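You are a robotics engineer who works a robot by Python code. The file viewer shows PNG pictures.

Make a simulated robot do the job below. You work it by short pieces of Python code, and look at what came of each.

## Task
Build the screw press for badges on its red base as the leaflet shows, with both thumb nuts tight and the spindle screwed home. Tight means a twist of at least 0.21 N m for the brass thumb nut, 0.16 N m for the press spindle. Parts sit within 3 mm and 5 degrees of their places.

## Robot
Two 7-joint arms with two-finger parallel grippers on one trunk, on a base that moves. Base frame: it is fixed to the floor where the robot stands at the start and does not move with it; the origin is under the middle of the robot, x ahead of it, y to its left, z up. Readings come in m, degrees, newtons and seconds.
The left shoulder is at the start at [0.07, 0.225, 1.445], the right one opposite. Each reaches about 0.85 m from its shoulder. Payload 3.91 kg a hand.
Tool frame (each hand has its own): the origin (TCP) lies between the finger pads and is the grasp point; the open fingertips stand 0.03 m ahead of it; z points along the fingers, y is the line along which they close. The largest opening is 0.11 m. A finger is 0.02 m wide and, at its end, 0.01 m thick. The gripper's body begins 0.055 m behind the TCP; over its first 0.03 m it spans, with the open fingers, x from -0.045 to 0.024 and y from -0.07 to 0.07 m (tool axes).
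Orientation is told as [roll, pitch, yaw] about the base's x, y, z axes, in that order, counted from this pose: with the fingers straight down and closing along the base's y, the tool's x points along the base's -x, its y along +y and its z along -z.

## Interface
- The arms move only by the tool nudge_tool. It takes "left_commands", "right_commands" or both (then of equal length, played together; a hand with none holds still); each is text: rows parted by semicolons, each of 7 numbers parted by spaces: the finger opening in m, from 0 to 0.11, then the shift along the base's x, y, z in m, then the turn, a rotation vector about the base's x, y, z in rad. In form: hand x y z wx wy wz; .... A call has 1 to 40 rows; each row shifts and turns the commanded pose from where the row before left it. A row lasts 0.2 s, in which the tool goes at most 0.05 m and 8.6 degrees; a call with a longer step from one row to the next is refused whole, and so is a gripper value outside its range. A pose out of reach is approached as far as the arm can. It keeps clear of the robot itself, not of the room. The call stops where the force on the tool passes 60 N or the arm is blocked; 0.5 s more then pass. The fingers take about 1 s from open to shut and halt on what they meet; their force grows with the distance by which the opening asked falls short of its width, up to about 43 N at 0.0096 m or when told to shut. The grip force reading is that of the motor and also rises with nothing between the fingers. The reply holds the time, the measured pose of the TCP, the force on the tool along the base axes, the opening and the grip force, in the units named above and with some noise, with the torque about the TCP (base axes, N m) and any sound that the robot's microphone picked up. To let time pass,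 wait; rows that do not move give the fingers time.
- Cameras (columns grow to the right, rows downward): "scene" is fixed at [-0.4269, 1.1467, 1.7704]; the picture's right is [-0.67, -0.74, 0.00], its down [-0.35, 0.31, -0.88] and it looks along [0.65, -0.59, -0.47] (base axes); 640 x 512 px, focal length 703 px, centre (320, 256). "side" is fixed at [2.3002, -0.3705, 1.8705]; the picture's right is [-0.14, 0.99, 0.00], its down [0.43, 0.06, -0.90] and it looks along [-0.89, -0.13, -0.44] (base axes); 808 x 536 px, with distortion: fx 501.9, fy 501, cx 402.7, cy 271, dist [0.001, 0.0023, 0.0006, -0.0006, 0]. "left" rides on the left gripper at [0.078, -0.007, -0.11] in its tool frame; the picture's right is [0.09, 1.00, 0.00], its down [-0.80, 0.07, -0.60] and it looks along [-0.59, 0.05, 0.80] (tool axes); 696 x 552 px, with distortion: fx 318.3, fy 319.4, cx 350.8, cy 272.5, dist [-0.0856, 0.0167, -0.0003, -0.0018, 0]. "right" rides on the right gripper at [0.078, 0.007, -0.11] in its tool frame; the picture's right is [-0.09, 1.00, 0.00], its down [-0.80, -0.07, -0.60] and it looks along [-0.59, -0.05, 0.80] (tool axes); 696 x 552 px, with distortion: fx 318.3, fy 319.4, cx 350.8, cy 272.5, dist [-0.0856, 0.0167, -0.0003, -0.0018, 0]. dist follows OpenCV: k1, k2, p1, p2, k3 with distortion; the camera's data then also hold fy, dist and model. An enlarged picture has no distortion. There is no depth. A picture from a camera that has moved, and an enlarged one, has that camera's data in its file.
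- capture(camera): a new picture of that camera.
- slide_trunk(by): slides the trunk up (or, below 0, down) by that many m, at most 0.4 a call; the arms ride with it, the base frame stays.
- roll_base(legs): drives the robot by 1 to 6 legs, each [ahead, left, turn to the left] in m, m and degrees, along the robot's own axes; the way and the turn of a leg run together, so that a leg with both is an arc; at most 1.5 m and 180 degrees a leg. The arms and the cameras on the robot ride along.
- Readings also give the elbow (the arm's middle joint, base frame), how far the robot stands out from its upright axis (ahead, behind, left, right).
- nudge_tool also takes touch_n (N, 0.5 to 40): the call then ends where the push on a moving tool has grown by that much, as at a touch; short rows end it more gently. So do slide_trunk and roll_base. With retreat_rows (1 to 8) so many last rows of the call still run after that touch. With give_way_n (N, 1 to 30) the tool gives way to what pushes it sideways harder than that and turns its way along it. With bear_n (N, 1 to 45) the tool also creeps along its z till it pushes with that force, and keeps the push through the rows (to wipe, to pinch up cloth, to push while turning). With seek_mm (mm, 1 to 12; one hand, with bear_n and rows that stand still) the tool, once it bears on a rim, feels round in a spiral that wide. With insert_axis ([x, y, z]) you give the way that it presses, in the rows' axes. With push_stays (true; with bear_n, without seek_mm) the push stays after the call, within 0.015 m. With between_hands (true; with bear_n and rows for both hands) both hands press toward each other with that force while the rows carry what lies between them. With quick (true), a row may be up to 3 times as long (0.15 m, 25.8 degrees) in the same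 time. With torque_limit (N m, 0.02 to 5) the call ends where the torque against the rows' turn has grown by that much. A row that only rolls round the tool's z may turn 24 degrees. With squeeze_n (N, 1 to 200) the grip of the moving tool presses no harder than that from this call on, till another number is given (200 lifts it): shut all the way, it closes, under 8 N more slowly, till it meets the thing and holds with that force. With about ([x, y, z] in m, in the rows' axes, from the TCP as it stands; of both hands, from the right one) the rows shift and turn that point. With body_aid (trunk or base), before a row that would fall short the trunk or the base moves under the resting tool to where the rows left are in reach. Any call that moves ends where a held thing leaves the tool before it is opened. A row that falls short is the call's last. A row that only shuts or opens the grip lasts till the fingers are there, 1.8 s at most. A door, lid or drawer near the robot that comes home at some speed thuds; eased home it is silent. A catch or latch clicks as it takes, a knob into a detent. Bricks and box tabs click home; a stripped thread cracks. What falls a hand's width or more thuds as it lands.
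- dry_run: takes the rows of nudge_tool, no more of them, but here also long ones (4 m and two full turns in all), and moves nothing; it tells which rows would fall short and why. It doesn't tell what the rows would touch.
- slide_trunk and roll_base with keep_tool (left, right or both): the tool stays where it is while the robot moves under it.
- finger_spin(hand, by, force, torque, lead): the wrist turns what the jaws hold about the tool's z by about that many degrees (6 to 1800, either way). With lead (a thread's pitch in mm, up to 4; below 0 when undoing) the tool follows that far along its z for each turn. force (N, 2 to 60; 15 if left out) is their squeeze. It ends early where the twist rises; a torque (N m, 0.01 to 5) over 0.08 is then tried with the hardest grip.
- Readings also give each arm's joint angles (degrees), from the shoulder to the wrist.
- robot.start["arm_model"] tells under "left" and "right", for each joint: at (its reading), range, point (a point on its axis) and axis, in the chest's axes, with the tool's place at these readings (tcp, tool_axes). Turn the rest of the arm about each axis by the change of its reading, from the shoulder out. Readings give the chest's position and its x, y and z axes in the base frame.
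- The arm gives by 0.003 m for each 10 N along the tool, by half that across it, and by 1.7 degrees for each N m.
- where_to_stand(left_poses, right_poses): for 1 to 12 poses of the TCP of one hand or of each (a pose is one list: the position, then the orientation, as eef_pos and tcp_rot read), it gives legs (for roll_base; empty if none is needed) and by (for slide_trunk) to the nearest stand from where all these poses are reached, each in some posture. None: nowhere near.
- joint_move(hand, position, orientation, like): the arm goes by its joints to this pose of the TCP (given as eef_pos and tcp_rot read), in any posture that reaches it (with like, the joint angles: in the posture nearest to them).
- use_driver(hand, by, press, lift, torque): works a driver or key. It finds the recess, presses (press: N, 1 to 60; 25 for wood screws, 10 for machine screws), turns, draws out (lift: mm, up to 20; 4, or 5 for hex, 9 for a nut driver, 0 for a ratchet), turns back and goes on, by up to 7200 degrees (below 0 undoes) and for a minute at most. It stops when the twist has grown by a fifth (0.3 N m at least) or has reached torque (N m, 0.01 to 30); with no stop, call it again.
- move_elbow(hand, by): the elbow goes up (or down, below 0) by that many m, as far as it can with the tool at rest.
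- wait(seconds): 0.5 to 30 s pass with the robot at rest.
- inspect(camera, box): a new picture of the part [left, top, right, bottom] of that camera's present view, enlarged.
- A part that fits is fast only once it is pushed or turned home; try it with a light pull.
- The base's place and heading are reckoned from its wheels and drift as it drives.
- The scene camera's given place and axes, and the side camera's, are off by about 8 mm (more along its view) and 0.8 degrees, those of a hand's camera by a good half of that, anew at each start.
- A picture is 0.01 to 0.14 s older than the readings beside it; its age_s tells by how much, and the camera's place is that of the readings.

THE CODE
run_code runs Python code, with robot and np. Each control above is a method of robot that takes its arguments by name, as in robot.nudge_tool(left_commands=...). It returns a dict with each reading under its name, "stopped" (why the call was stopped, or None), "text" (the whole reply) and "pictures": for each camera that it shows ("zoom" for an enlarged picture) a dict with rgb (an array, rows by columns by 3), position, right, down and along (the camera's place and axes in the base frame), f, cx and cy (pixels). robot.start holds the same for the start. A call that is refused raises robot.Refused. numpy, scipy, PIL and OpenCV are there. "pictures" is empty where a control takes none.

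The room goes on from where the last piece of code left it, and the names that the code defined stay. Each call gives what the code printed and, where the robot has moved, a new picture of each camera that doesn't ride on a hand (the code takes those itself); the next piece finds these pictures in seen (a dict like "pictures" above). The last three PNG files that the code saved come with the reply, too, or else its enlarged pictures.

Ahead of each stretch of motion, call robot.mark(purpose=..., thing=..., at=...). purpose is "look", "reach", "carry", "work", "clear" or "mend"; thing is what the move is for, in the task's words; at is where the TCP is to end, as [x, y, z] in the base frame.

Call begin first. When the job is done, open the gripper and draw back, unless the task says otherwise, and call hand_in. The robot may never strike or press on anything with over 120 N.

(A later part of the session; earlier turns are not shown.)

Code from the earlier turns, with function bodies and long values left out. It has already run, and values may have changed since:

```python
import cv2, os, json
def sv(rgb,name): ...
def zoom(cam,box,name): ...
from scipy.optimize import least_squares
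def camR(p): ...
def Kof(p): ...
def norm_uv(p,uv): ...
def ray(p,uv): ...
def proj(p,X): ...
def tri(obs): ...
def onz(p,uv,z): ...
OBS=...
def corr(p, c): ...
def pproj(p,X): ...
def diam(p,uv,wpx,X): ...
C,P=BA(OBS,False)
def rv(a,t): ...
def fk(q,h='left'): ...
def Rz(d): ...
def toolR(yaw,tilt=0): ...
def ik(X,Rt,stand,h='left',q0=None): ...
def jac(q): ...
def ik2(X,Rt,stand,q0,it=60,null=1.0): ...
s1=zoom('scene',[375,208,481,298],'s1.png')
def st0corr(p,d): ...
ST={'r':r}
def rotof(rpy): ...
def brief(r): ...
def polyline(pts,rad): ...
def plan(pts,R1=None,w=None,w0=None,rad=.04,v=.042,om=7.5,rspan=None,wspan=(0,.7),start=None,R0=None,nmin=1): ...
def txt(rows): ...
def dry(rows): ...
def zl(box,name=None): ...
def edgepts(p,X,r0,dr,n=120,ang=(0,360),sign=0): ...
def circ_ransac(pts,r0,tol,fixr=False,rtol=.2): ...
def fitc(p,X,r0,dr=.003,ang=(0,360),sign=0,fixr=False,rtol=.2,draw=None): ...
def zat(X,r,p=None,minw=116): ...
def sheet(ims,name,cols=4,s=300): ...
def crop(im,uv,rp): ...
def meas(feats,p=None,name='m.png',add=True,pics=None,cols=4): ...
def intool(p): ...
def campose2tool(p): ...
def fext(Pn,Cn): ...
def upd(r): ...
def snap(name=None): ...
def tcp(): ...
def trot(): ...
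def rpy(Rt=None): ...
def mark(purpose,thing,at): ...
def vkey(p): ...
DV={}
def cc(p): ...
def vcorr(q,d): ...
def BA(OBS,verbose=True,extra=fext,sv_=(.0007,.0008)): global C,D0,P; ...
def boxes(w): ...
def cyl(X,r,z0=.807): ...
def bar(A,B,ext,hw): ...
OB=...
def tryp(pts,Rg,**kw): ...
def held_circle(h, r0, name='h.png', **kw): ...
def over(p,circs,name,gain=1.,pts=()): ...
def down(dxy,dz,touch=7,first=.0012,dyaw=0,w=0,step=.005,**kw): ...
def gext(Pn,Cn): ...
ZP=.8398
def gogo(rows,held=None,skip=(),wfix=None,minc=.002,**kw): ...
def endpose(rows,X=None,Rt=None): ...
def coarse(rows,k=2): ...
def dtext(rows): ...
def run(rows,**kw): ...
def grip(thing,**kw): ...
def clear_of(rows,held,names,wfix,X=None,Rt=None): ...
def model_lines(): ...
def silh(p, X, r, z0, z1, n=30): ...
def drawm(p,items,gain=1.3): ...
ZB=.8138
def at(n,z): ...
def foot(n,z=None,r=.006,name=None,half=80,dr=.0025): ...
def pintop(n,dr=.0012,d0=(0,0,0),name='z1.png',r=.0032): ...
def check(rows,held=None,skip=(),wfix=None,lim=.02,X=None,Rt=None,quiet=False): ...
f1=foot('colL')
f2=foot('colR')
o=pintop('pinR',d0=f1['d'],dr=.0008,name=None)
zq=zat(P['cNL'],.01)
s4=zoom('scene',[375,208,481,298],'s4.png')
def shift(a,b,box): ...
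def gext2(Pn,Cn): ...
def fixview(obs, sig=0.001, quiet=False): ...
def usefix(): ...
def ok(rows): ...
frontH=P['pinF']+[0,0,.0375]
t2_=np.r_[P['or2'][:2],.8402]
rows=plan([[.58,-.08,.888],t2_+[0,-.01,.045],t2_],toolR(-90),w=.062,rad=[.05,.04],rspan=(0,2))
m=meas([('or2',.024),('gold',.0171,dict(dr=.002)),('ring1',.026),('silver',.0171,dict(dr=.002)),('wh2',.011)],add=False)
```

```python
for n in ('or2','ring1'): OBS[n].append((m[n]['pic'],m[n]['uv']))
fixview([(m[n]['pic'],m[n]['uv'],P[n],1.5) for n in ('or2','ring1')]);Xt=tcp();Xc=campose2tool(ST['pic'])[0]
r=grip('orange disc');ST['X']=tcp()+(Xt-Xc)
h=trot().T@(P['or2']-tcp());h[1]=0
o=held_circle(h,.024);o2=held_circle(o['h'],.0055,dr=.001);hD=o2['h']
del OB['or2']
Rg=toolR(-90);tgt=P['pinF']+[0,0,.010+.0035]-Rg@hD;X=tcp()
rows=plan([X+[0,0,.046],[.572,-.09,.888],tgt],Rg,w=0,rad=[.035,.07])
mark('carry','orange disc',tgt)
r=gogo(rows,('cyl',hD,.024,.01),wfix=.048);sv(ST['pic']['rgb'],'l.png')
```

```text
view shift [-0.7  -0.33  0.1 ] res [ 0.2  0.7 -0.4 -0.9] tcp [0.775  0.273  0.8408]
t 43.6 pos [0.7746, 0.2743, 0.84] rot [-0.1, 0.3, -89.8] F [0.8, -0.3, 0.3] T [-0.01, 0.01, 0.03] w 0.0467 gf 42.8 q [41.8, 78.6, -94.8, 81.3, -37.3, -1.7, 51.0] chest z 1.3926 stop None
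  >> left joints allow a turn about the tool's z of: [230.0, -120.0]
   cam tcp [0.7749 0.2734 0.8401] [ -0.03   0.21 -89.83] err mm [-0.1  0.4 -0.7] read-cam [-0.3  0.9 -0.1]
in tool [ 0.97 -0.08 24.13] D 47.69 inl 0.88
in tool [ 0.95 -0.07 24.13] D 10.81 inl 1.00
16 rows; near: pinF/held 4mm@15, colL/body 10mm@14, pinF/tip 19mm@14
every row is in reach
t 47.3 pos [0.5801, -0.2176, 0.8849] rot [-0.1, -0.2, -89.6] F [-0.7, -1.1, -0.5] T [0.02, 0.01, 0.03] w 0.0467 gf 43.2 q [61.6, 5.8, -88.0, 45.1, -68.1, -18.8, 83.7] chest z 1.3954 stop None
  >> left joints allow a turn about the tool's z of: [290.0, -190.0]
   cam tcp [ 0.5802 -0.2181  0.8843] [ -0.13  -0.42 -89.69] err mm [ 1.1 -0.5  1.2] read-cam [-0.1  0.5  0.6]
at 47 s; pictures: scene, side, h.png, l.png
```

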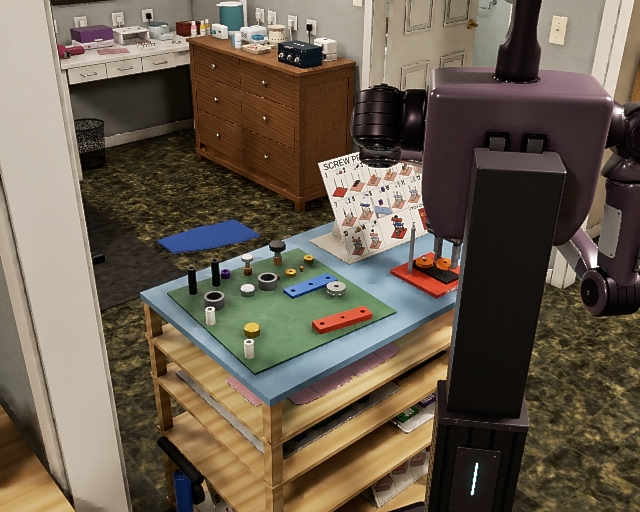

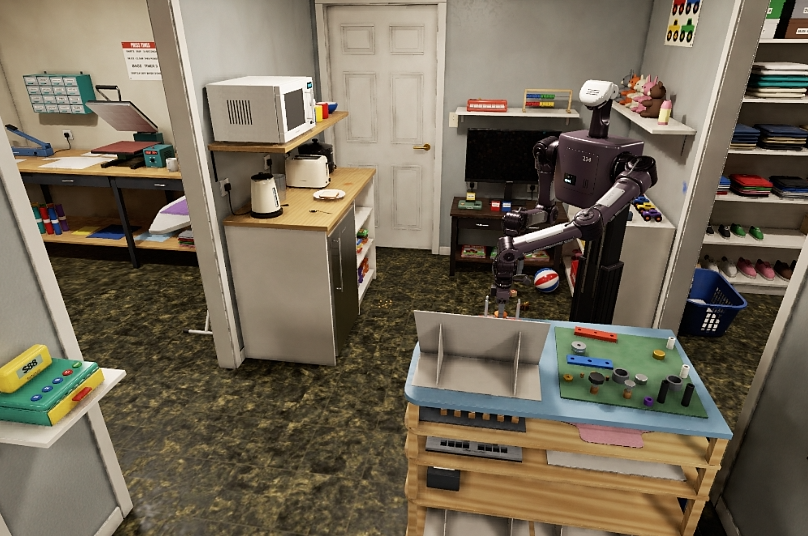

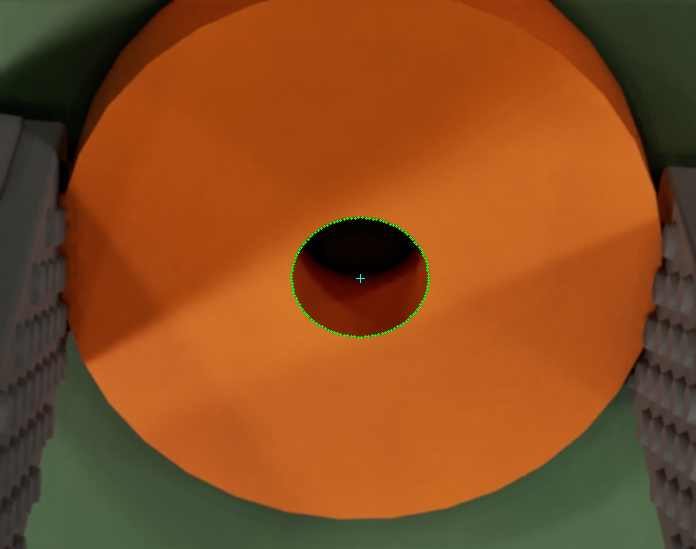

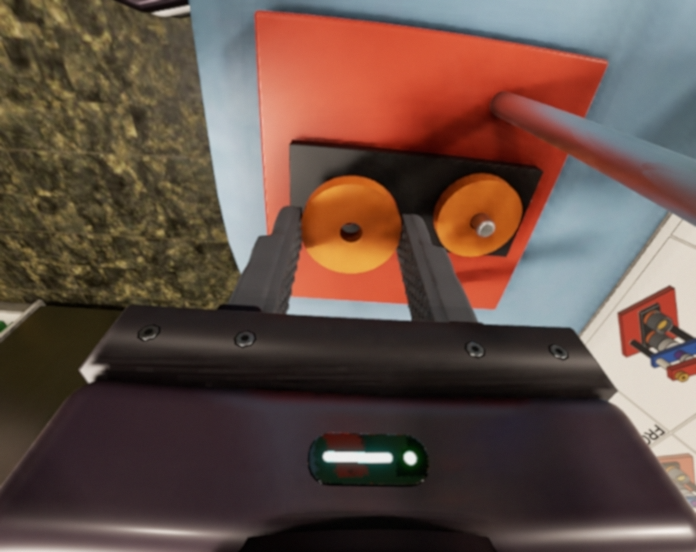

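```python
ZB=.8140
# the rear disc's place, from the corrected earlier view
pq=o_=None
pv=OBS['pinR'][-1][0];od=fitc(pv,at('pinR',.834),.024,dr=.002);P['discR']=od['X'];print('discR',od['X'],od['inl'])
f=foot('colL');m=meas([('discR',.024)],add=False);zq=zat(P['cNL'],.01)
fixview([(f['pic'],f['uv'],at('colL',ZB),3.),(m['discR']['pic'],m['discR']['uv'],P['discR'],1.5)])
o2=held_circle(hD,.0055,dr=.001);hD=o2['h'];Xh=tcp()+trot()@hD;za=zat(Xh,.006)
print('off',(P['pinF']-Xh)*1000)
sheet([drawm(za,[('c',P['pinF'],.0032),('c',P['pinF']-[0,0,.002],.005)]),drawm(f['pic'],[('c',at('colL',ZB),.006),('s',P['colL'],.006,ZB,.9)]),drawm(zq,[('p',[P['cNL']])]),drawm(m['discR']['pic'],[('c',P['pinR'],.0032)])],'z1.png',2,696)
```

```text
discR [ 0.6533 -0.2177  0.834 ] 0.9583333333333334
foot colL d [-0.76 -0.81] inl 0.74
discR [ 0.6527 -0.2183  0.834 ] d [-0.58 -0.6 ] D 47.74 inl 0.94 n 120
view shift [0.45 0.79 0.35] res [ 0.6 -0.2 -0.3  0.1] tcp [ 0.5806 -0.2173  0.8846]
in tool [ 0.97 -0.09 24.13] D 10.83 inl 0.92
off [ -1.5138  -0.1348 -15.0238]
at 47 s; pictures: m.png, h.png, z1.png
```

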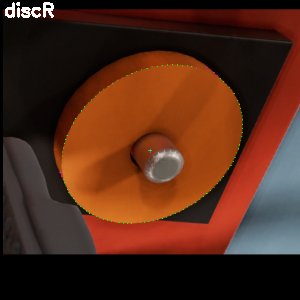

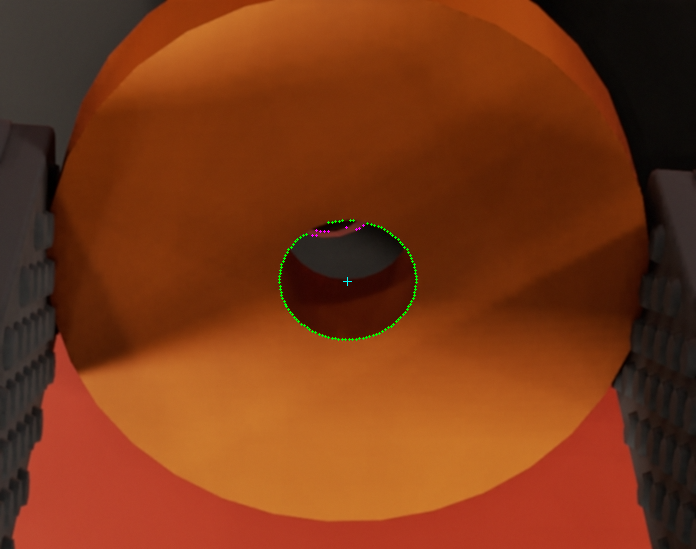

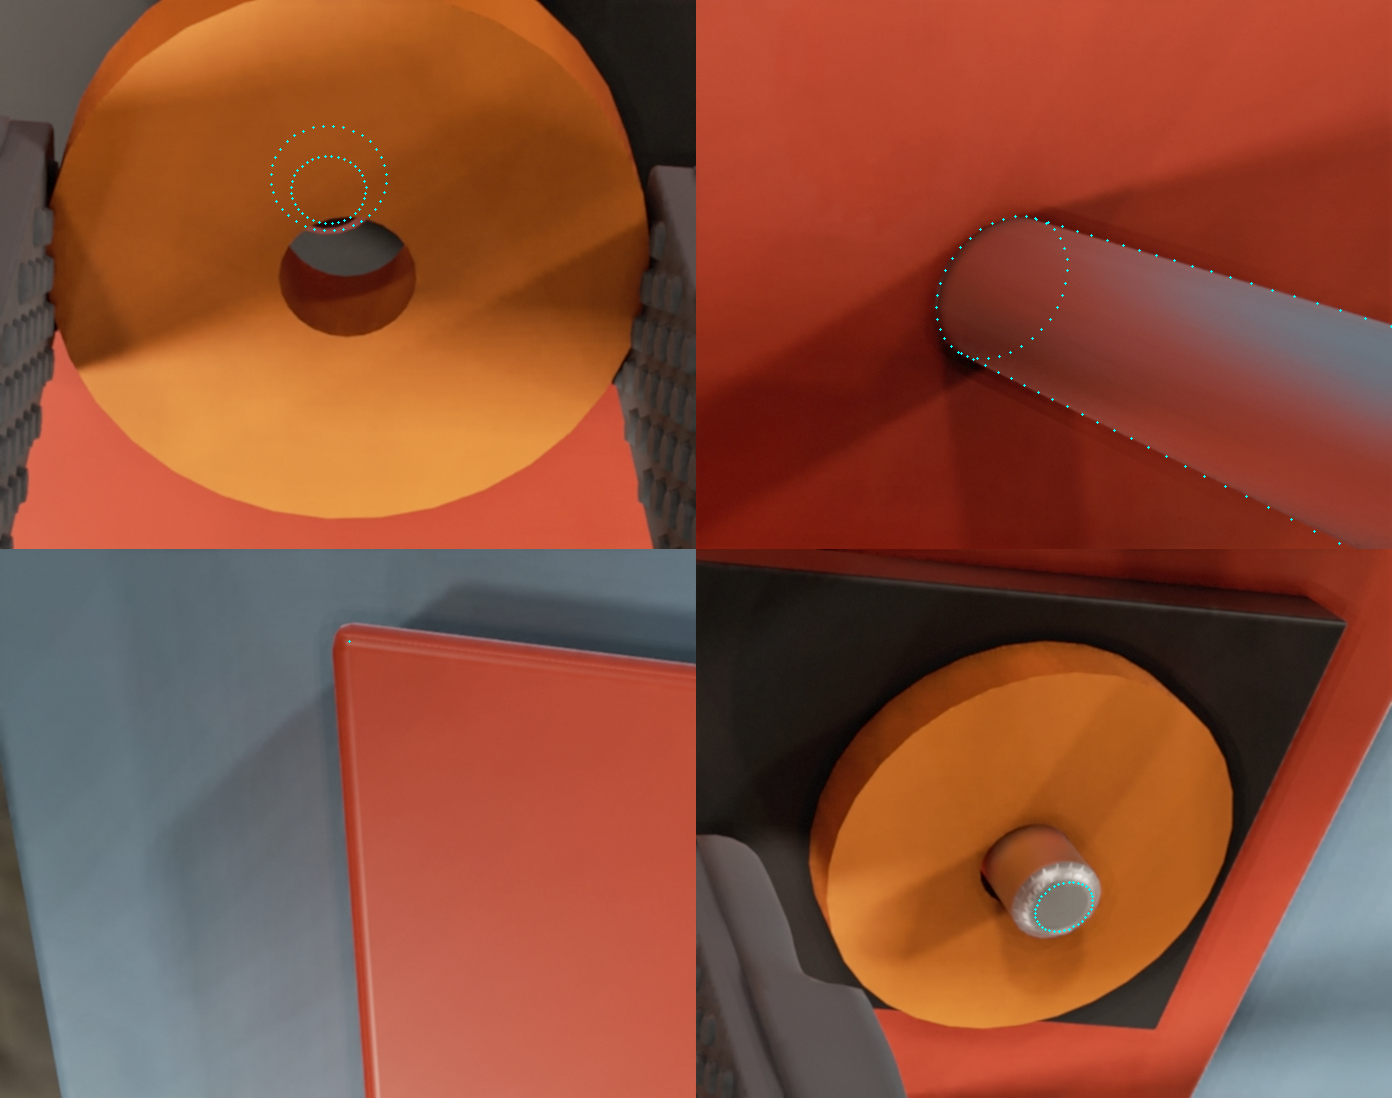

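```python
def seat(thing,axis,h,ht,zrest,extra=.001,touch=7,dyaw=0,**kw):
    Xh=tcp()+trot()@h;dd=(np.array(axis)-Xh)[:2];dz=Xh[2]-ht-zrest;print('shift',np.round(dd*1000,2),'down',round(dz*1000,1))
    mark('carry',thing,tcp()+[dd[0],dd[1],-dz]);r=down(dd,dz+extra,touch=touch,first=.001,dyaw=dyaw,**kw)
    gap=(tcp()+trot()@h)[2]-ht-zrest;print('gap mm',round(gap*1000,1));return r,gap
r,gap=seat('orange disc',P['pinF'],hD,.01,.824)
if abs(gap)<.002:
    OB['discF']=cyl(at('pinF',.834),.024,.824)
    X=tcp();e=[.57,-.15,.888]
    mark('clear','orange disc',e)
    r=gogo([[.058,0,0,0,0,0,0]]+plan([X+[0,0,.03],e],toolR(-90),w=.058,w0=.058,rad=.012,v=.036),minc=.001);sv(ST['pic']['rgb'],'l.png')
```

```text
shift [-1.06  0.65] down 26.1
t 49.5 pos [0.5779, -0.2177, 0.8579] rot [-0.2, -0.2, -89.7] F [-0.2, -0.4, 0.7] T [-0.05, 0.01, -0.04] w 0.0467 gf 42.8 q [59.6, 2.7, -89.2, 38.3, -64.4, -17.5, 80.0] chest z 1.3954 stop stopped in row 7 (left hand): the force on the tool changed by as much as was asked; the commanded pose now lies on the row's line, as far along as the tool got
  >> left joints allow a turn about the tool's z of: [290.0, -190.0] | stopped in row 7 (left hand): the force on the tool changed by as much as was asked; the commanded pose now lies on the row's line, as far along as the tool got
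   cam tcp [ 0.5789 -0.2171  0.8589] [ -0.19  -0.24 -89.71] err mm [-0.2  0.3  1.8] read-cam [-1.  -0.6 -1. ]
gap mm 0.8
6 rows; near: slide/tip 3mm@0, discF/tip 5mm@1, discR/tip 11mm@0, colL/body 12mm@3
every row is in reach
t 51.5 pos [0.5693, -0.1494, 0.8872] rot [0.1, -0.1, -90.3] F [-0.8, 1.2, -0.3] T [0.02, -0.02, -0.01] w 0.0576 gf 0.0 q [57.5, 20.4, -86.2, 69.4, -70.4, -25.6, 91.7] chest z 1.3954 stop None
  >> left joints allow a turn about the tool's z of: [300.0, -240.0]
   cam tcp [ 0.5697 -0.1508  0.8881] [  0.21  -0.09 -90.18] err mm [-0.3 -0.8  0.1] read-cam [-0.4  1.4 -0.9]
at 51 s; pictures: scene, side, l.png
```

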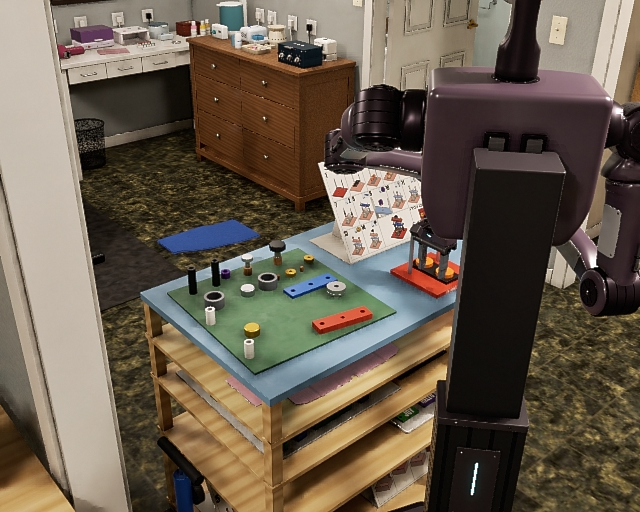

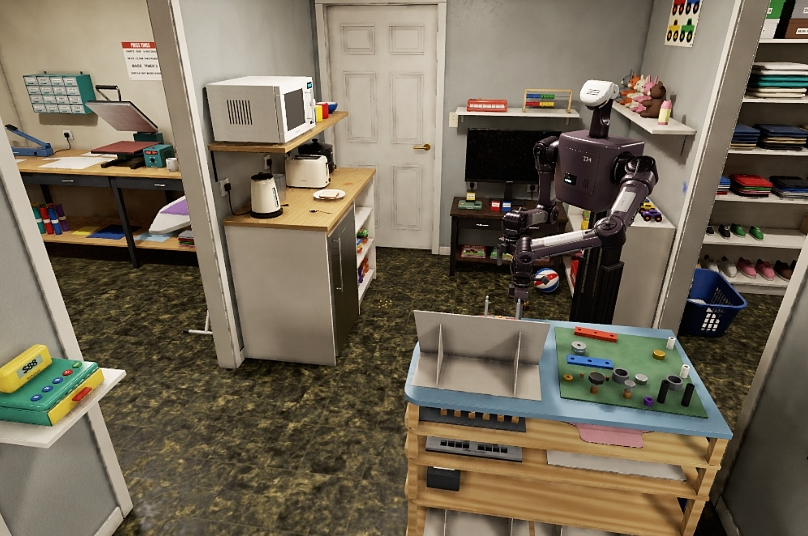

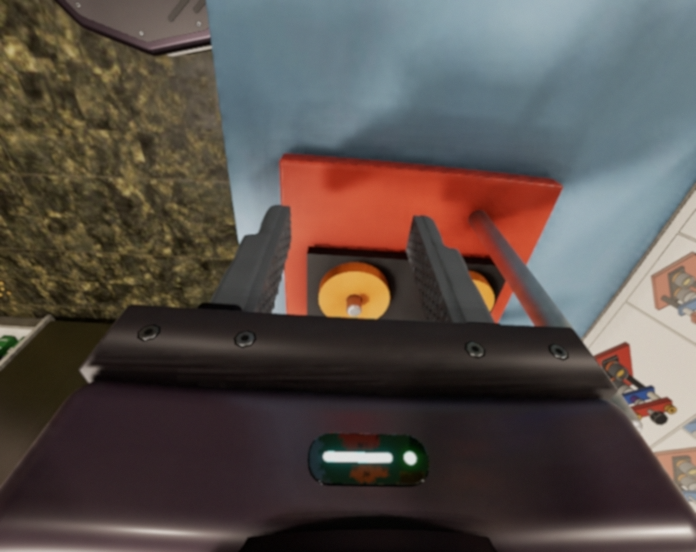

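```python
def snap(name=None):
    r=upd(robot.capture(camera='left'));p=r['pictures']['left'];p['cam']='left';X,Rt=campose2tool(p);d=DV.get(vkey(p))
    if d is not None: X=X+d[:3]
    ST['X'],ST['R'],ST['pic']=X,Rt,p;p['tcp'],p['trot']=X,Rt
    if name: sv(p['rgb'],name)
    return p
def grip(thing,**kw):
    mark('reach',thing,tcp());d=DV.get(vkey(ST['pic']));r=run([[0,0,0,0,0,0,0]],**kw)
    if d is not None: DV[vkey(ST['pic'])]=d.copy();snap()
    return r
f=foot('colL');P['discF']=at('pinF',.834);m=meas([('discF',.024,dict(ang=(-10,190)))],add=False)
fixview([(f['pic'],f['uv'],at('colL',ZB),3.),(m['discF']['pic'],m['discF']['uv'],P['discF'],4)])
t_=np.r_[P['gold'][:2],.8425]
rows=plan([[.60,-.03,.89],t_+[0,-.012,.045],t_],toolR(-90),w=.052,rad=[.06,.04])
Xe,Re=endpose(rows)
print(dtext(rows+plan([Xe+[0,0,.045],[.572,-.09,.888],P['pinF']+[0,0,.04]],Re,w=0,w0=0,rad=[.04,.06],start=Xe,R0=Re)))
mark('reach','gold die',t_)
r=gogo(rows);sv(ST['pic']['rgb'],'l.png')
m=meas([('gold',.0171,dict(dr=.002)),('wh1',.011),('wh2',.011),('ring1',.026)],add=False)
print('in tool',trot().T@(m['gold']['X']-tcp())*1000)
```

```text
foot colL d [-1.25 -1.59] inl 1.00
discF [ 0.5776 -0.2185  0.834 ] d [-1.32 -1.86] D 48.13 inl 0.97 n 120
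view shift [ 1.31  1.4  -0.3 ] res [ 0.3 -0.1  0.1 -0.3] tcp [ 0.571  -0.1494  0.8878]
every row is in reach
15 rows; near: gold/tip 7mm@13, colL/body 12mm@0, gold/finger 18mm@14
every row is in reach
t 55.2 pos [0.6996, 0.3396, 0.8404] rot [-0.1, 0.0, -90.2] F [0.3, 0.0, -0.5] T [0.0, 0.03, 0.03] w 0.0518 gf 0.3 q [30.4, 88.4, -96.8, 94.3, -23.6, -5.4, 50.8] chest z 1.3932 stop None
  >> left joints allow a turn about the tool's z of: [220.0, -120.0]
   cam tcp [0.7023 0.338  0.8413] [ -0.09   0.02 -90.21] err mm [ 0.2 -0.2 -1.2] read-cam [-2.7  1.6 -0.9]
gold [0.704  0.3383 0.8256] d [1.86 0.07] D 34.07 inl 0.68 n 120
wh1 [0.6338 0.3968 0.8456] d [1.09 0.33] D 22.06 inl 0.96 n 120
wh2 [0.8058 0.3909 0.8461] d [ 2.02 -0.03] D 21.91 inl 0.96 n 120
ring1 [0.8676 0.3397 0.834 ] d [ 1.8  -0.24] D 51.79 inl 0.99 n 70
in tool [ 0.2939  1.6568 15.6108]
at 55 s; pictures: scene, side, l.png, m.png
```

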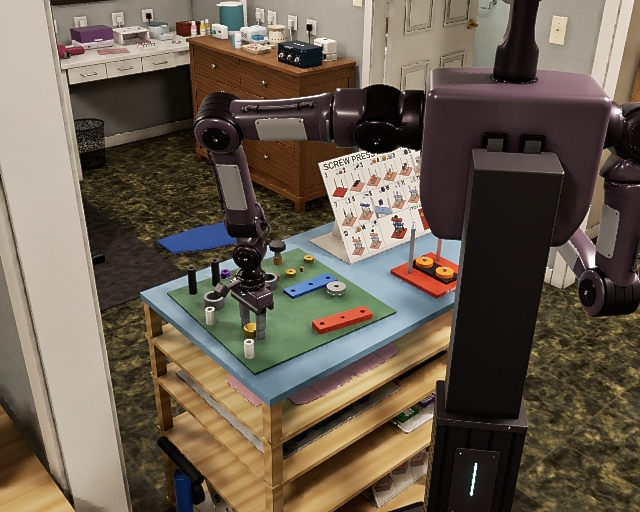

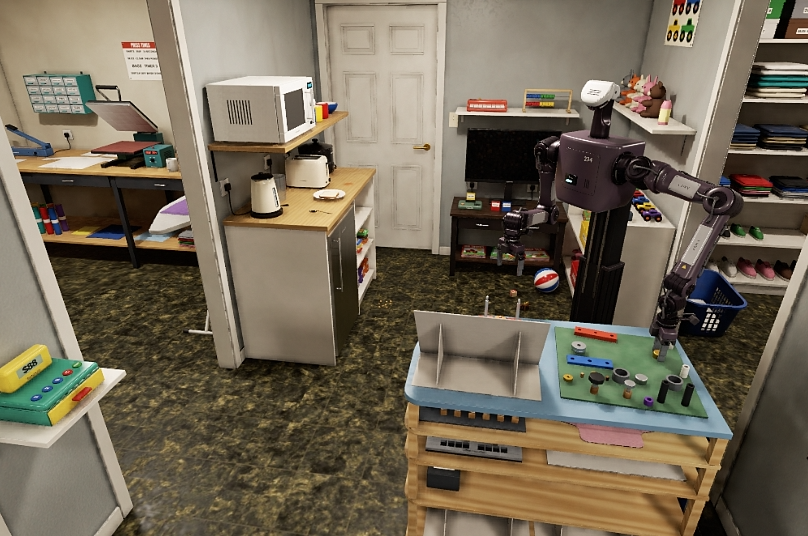

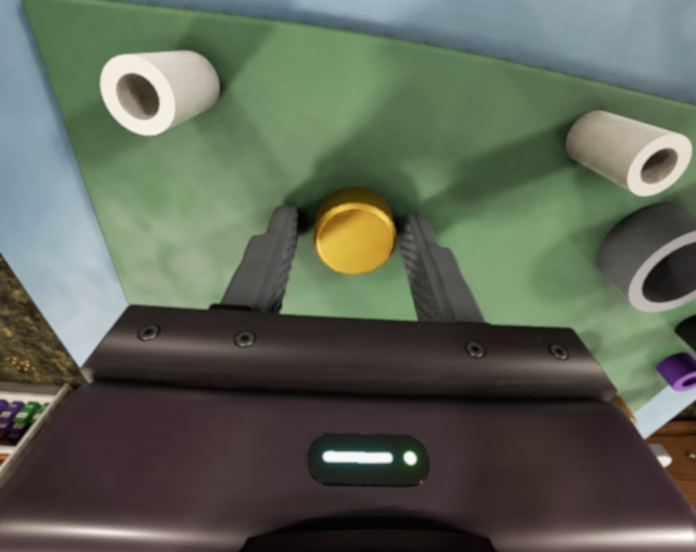

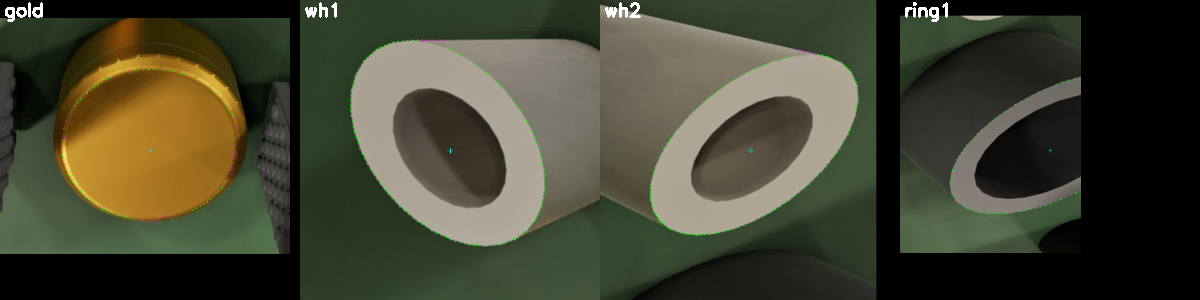

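```python
for n in ('wh1','wh2','ring1'): OBS[n].append((m[n]['pic'],m[n]['uv']))
fixview([(m[n]['pic'],m[n]['uv'],P[n],1.5) for n in ('wh1','wh2','ring1')])
r=grip('gold die')
ZM=.8062
def held_die(n,ht=.02,rt=.0171,rb=.019):
    h=trot().T@(P[n]-tcp());h[1]=0;h[2]=tcp()[2]-ZM-ht
    o=held_circle(h,rt,dr=.002,name='h1.png');ob=held_circle(o['h']+[0,0,ht],rb,dr=.0015,ang=(105,255),fixr=True,name='h2.png');return o['h'],ob['h']
hT,hB=held_die('gold')
```

```text
view shift [-1.3  -0.21 -0.51] res [-0.2  1.9 -0.7 -1.2  1.8 -0.4] tcp [0.701  0.3378 0.8408]
t 56.4 pos [0.701, 0.3377, 0.8411] rot [-0.2, 0.0, -90.2] F [0.6, 1.5, 0.2] T [-0.03, -0.03, 0.0] w 0.0375 gf 42.6 q [30.5, 88.3, -96.7, 94.3, -23.9, -5.4, 50.8] chest z 1.3932 stop None
  >> left joints allow a turn about the tool's z of: [220.0, -120.0]
   cam tcp [0.7026 0.3374 0.8416] [ -0.16  -0.15 -90.16] err mm [ 1.5 -0.4  0.8] read-cam [-1.6  0.3 -0.5]
in tool [ 1.92 -0.11 14.87] D 33.74 inl 0.72
in tool [ 1.72 -0.07 34.87] D 38.00 inl 0.98
at 56 s; pictures: scene, side, h1.png, h2.png
```

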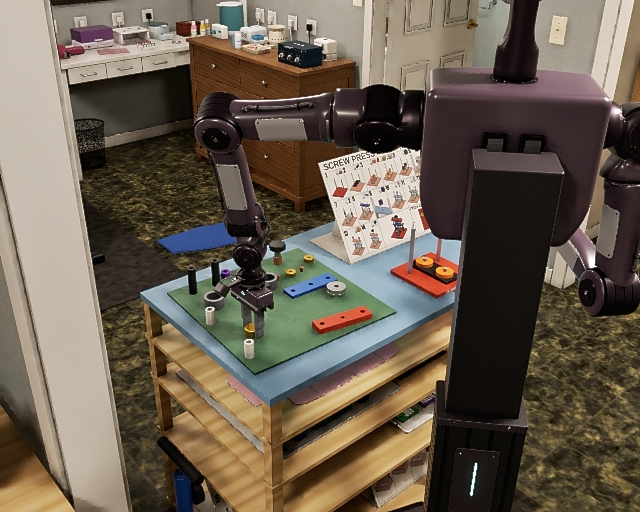

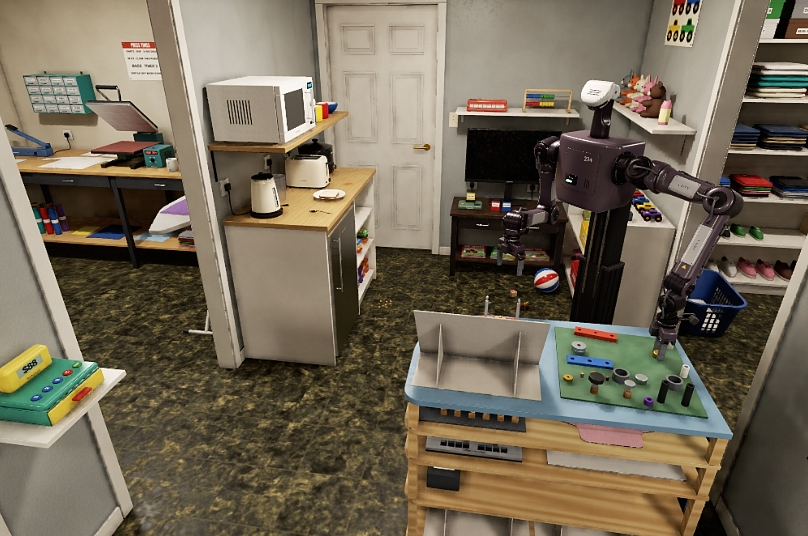

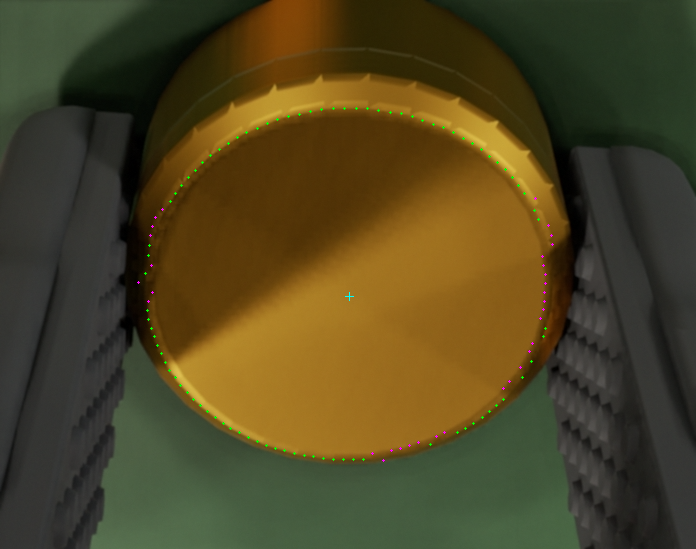

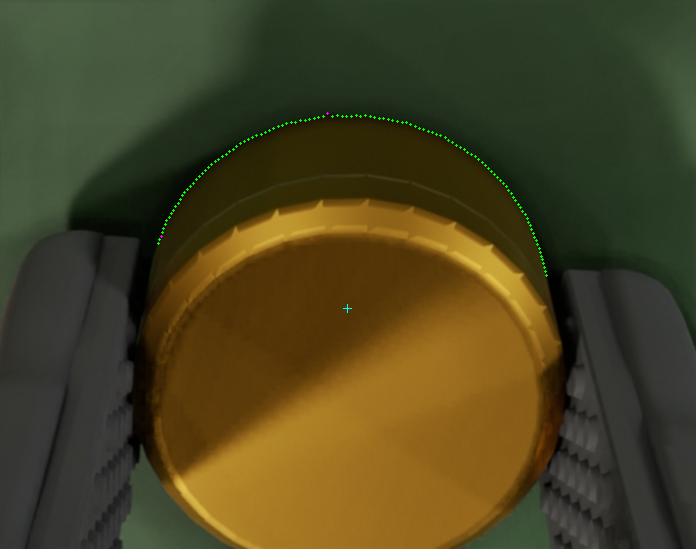

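```python
del OB['gold']
Rg=toolR(-90);tgt=P['pinF']+[0,0,.004]-Rg@hB;X=tcp()
rows=plan([X+[0,0,.046],[.568,-.10,.892],tgt],Rg,w=0,rad=[.035,.07])
mark('carry','gold die',tgt)
r=gogo(rows,('cyl',hT,.019,.02),wfix=.038)
def fix_front(h,target,rear=('discR',.024)):
    f=foot('colL');m=meas([rear],add=False);n=rear[0]
    fixview([(f['pic'],f['uv'],at('colL',ZB),3.),(m[n]['pic'],m[n]['uv'],P[n],1.5)]);zq=zat(P['cNL'],.01)
    print('off',(np.array(target)-tcp()-trot()@h)*1000)
    sheet([drawm(ST['pic'],[]),drawm(f['pic'],[('c',at('colL',ZB),.006),('s',P['colL'],.006,ZB,.9)]),drawm(zq,[('p',[P['cNL']])])],'z1.png',3,500)
ob=held_circle(hB,.019,dr=.0015,ang=(105,255),fixr=True,name='h2.png')
fix_front(hB,P['pinF'])
```

```text
17 rows; near: pinF/held 4mm@16, colL/body 11mm@15, pinF/tip 14mm@15, discF/held 15mm@16, discF/tip 19mm@16
every row is in reach
t 60.3 pos [0.5771, -0.2181, 0.8861] rot [0.0, 0.0, -89.7] F [0.2, -0.1, -1.8] T [-0.03, 0.01, -0.02] w 0.0375 gf 43.0 q [61.0, 5.3, -86.5, 44.4, -68.6, -20.3, 83.0] chest z 1.3948 stop None
  >> left joints allow a turn about the tool's z of: [290.0, -190.0]
   cam tcp [ 0.5775 -0.2191  0.8863] [  0.03  -0.03 -89.73] err mm [-1.5 -0.8  2. ] read-cam [-0.4  1.  -0.2]
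in tool [ 1.74 -0.12 34.87] D 38.00 inl 0.89
foot colL d [-1.26 -0.76] inl 0.71
discR [ 0.6522 -0.2189  0.834 ] d [-1.08 -1.2 ] D 48.16 inl 0.93 n 120
view shift [ 1.38  0.85 -0.53] res [ 0.2  0.6  0.1 -0.5] tcp [ 0.5789 -0.2183  0.8858]
off [ 0.1344 -0.026  -5.5007]
at 60 s; pictures: scene, side, h2.png, m.png, z1.png
```

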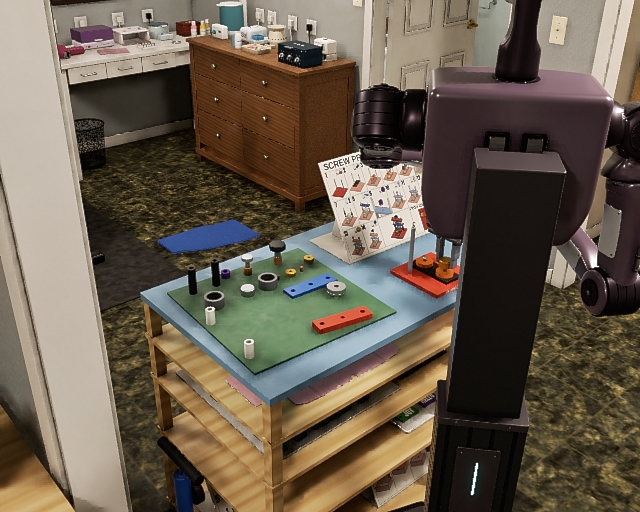

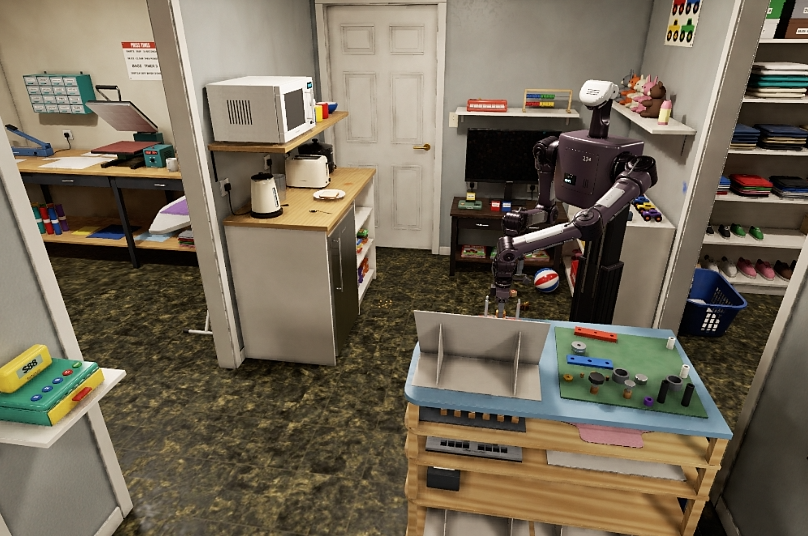

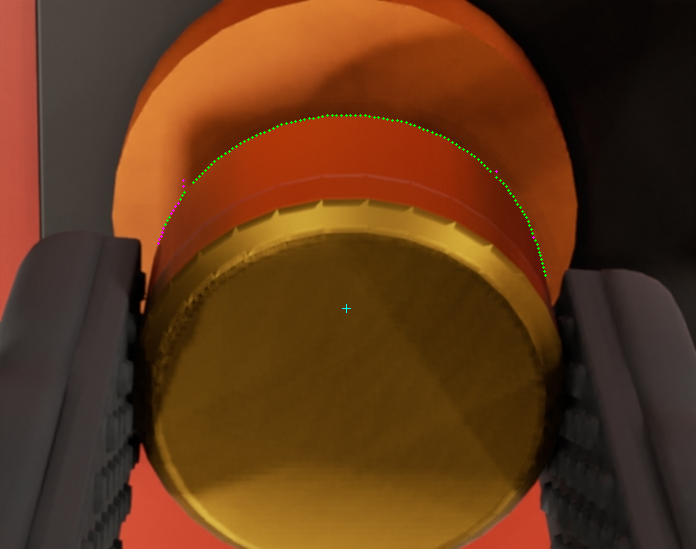

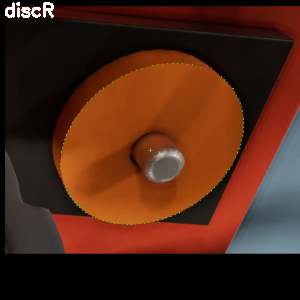

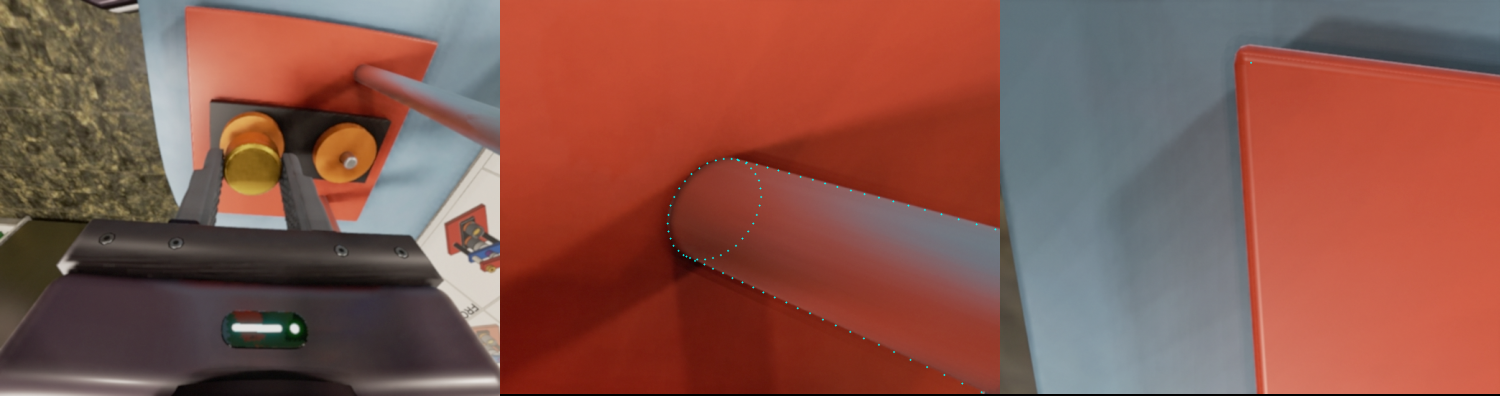

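```python
r,gap=seat('gold die',P['pinF']+[-.0003,.0001,0],hB,0,.834)
if abs(gap)<.002:
    P['dieF']=at('pinF',.854);OB['dieF']=cyl(P['dieF'],.019,.834)
    X=tcp();e=[.57,-.15,.897]
    mark('clear','gold die',e)
    r=gogo([[.050,0,0,0,0,0,0]]+plan([X+[0,0,.027],e],toolR(-90),w=.05,w0=.05,rad=.012,v=.036),minc=.001);sv(ST['pic']['rgb'],'l.png')
    s4=zoom('scene',[375,208,481,298],'s4.png')
```

```text
shift [-0.17  0.07] down 16.9
t 61.6 pos [0.5787, -0.2191, 0.8695] rot [-0.1, -0.1, -89.7] F [-0.6, -0.2, 4.2] T [0.0, 0.02, -0.01] w 0.0375 gf 43.2 q [59.9, 3.4, -87.3, 40.0, -66.3, -19.4, 80.5] chest z 1.3949 stop None
  >> left joints allow a turn about the tool's z of: [290.0, -190.0]
   cam tcp [ 0.5781 -0.2188  0.869 ] [  0.12  -0.08 -89.69] err mm [-0.6 -0.6  1.2] read-cam [ 0.6 -0.3  0.5]
gap mm 0.1
6 rows; near: discF/tip 4mm@0, dieF/tip 5mm@2, colL/body 13mm@3, slide/tip 14mm@0, dieF/finger 16mm@0, discR/tip 16mm@0, pinF/tip 18mm@0
every row is in reach
t 65.1 pos [0.5718, -0.1484, 0.8954] rot [-0.4, 0.3, -90.2] F [0.0, -0.3, -0.4] T [0.01, -0.02, -0.01] w 0.0504 gf 0.0 q [57.2, 20.7, -84.1, 69.6, -72.4, -25.8, 91.5] chest z 1.3953 stop None
  >> left joints allow a turn about the tool's z of: [300.0, -240.0]
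   cam tcp [ 0.571  -0.1501  0.8946] [ -0.33   0.36 -90.19] err mm [ 1.  -0.1 -2.4] read-cam [0.8 1.7 0.8]
at 65 s; pictures: scene, side, l.png, s4.png
```

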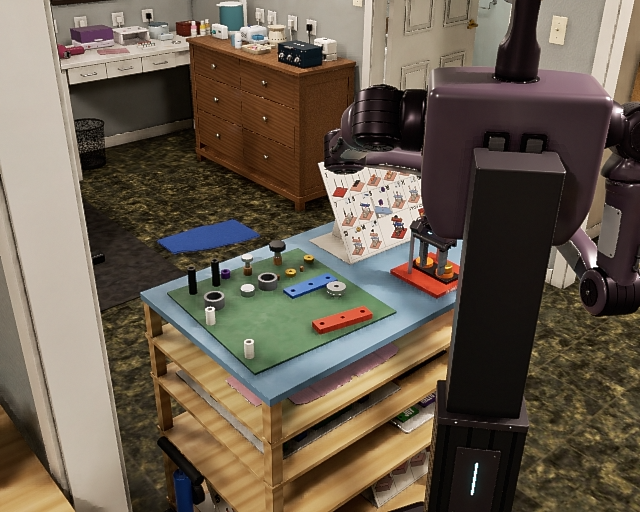

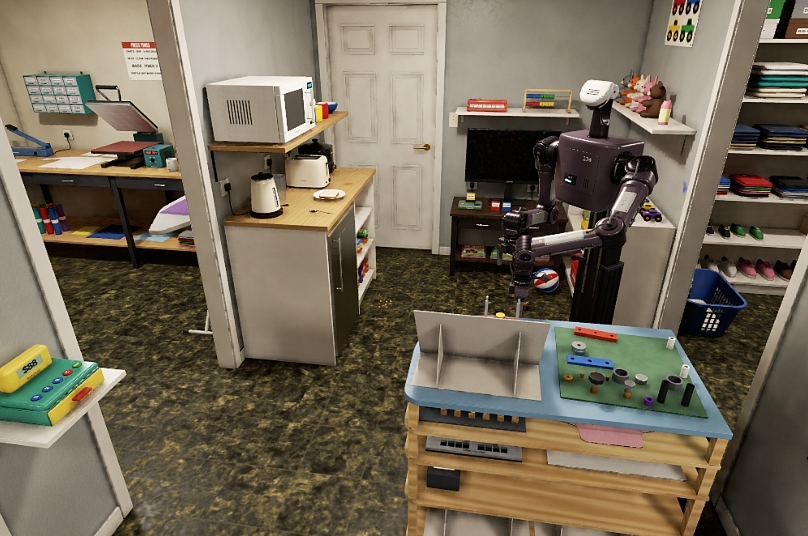

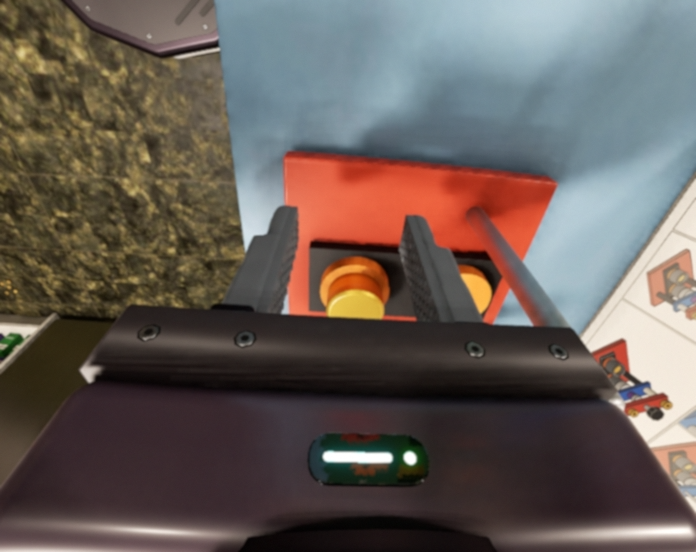

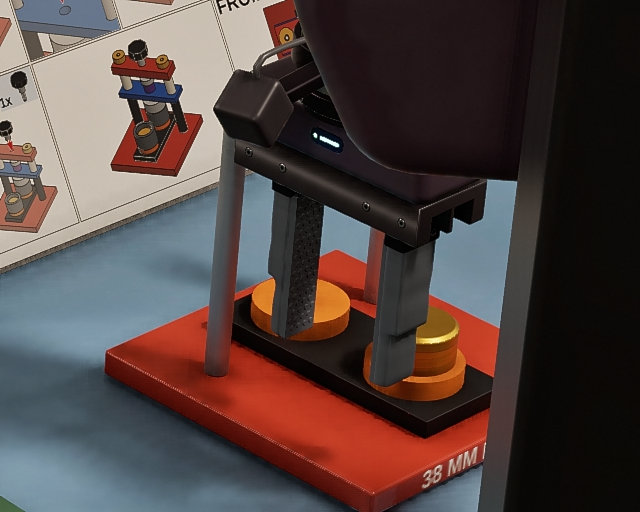

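```python
BA(OBS,['silver','ring1','ring2','wh1','wh2','updie','pinR'],gext2,(.001,.001))
f=foot('colL');fixview([(f['pic'],f['uv'],at('colL',ZB),3.)])
t_=np.r_[P['silver'][:2],.8428]
for yw in (-120,-105):
    rows=plan([[.585,-.07,.897],t_+[-.015,-.01,.048],t_],toolR(yw),w=.052,rad=[.05,.035],rspan=(1,2))
    Xe,Re=endpose(rows)
    t=dtext(rows+plan([Xe+[0,0,.048],[.555,-.148,.893],P['pinR']+[0,0,.04]],toolR(-127),w=0,w0=0,rad=[.03,.05],rspan=(1,2),start=Xe,R0=Re));print(yw,t)
    if 'every' in t: break
mark('reach','silver die',t_)
r=gogo(rows);sv(ST['pic']['rgb'],'l.png')
m=meas([('silver',.017,dict(dr=.002)),('ring1',.026),('bt2',.011),('purple',.013)],add=False)
print('in tool',trot().T@(m['silver']['X']-tcp())*1000)
```

```text
left [-0.81  0.78  3.54] [-0.168  0.201  0.476] sd [0.29 0.31 0.49] [0.07 0.07 0.05] cost 33.2
view [0.7016 0.2658 1.1307] [ 0.14 -0.02 -0.33] [ 0.   -0.01 -0.06]
view [0.7017 0.2659 1.0261] [0.24 0.43 0.13] [ 0.01 -0.    0.01]
view [0.6976 0.2651 0.9489] [-0.86  0.18 -0.31] [0.   0.01 0.02]
view [0.7294 0.012  1.1354] [-0.49 -0.99  0.41] [-0.02 -0.03 -0.02]
view [0.7687 0.3516 0.9505] [-0.31 -0.3   0.09] [-0.  0.  0.]
view [0.696  0.416  0.9513] [-0.64 -0.15 -0.37] [-0.    0.01  0.01]
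view [ 0.6941 -0.1526  0.9916] [0.44 0.19 0.35] [ 0.02 -0.   -0.  ]
view [ 0.5229 -0.2225  0.9566] [ 0.25 -0.14  0.49] [ 0.01 -0.   -0.03]
view [ 0.6938 -0.1535  0.9681] [ 0.17  0.02 -0.35] [-0. -0. -0.]
view [ 0.6041 -0.0857  0.9966] [ 1.94  0.35 -1.2 ] [ 0.02 -0.02  0.02]
view [ 0.5251 -0.2224  0.9911] [-0.9   0.39  0.34] [0.   0.01 0.01]
updie [0.7103 0.0627 0.8313] [0.4 0.5 0.7] [[0.1, -0.2], [-0.1, 0.1], [0.3, 0.1], [-0.1, 0.0]]
silver [0.858  0.2415 0.8263] [0.9 0.8 0.8] [[0.3, -0.1], [0.3, 0.2]]
wh1 [0.6333 0.3967 0.8455] [0.7 0.6 0.7] [[-0.3, 0.1], [0.1, 0.1], [0.1, -0.0], [-0.0, 0.1]]
wh2 [0.8046 0.3908 0.8462] [0.8 0.6 0.8] [[-0.6, -0.6], [-0.1, -0.6], [-0.5, -0.1], [-0.1, -0.1]]
ring1 [0.8665 0.3397 0.8339] [0.7 0.6 0.8] [[0.2, -0.2], [-0.2, 0.1], [-0.0, -0.1], [0.0, -0.0]]
ring2 [0.8567 0.1775 0.8343] [0.6 0.5 0.7] [[0.0, 1.2], [-0.2, -0.1], [-0.4, -0.0], [0.3, 0.2], [0.1, -0.0]]
pinR [ 0.6538 -0.217   0.8453] [0.4 0.5 0.7] [[-0.2, 0.1], [-0.1, 0.9], [-0.1, -0.0], [-0.2, 0.1]]
foot colL d [-0.74 -0.4 ] inl 1.00
view shift [0.62 0.41 0.1 ] res [ 0.2 -0.1] tcp [ 0.5716 -0.1497  0.8947]
-120 every row is in reach
15 rows; near: silver/tip 5mm@13, ring2/tip 9mm@13, colL/body 12mm@0, silver/finger 18mm@14
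every row is in reach
t 69.3 pos [0.8546, 0.2416, 0.8431] rot [0.3, 0.0, -120.1] F [-0.1, -0.6, 0.5] T [0.03, 0.0, -0.02] w 0.0523 gf 0.1 q [48.5, 67.2, -93.5, 59.9, -45.1, 6.0, 14.2] chest z 1.3964 stop None
  >> left joints allow a turn about the tool's z of: [210.0, -360.0]
   cam tcp [0.8562 0.2412 0.8432] [   0.26   -0.01 -119.93] err mm [-1.8 -0.2  0.4] read-cam [-1.6  0.4 -0.1]
silver [0.8591 0.2416 0.8263] d [1.05 0.17] D 33.09 inl 0.67 n 120
ring1 [0.8667 0.3399 0.8339] d [0.2  0.17] D 51.71 inl 0.98 n 54
bt2 [0.9505 0.2801 0.8811] d [-0.22 -0.14] D 21.61 inl 0.93 n 60
purple [0.9697 0.2377 0.8241] d [-0.12  0.29] D 25.77 inl 0.98 n 120
in tool [ 1.7691  2.2136 16.9853]
at 69 s; pictures: scene, side, l.png, m.png
```

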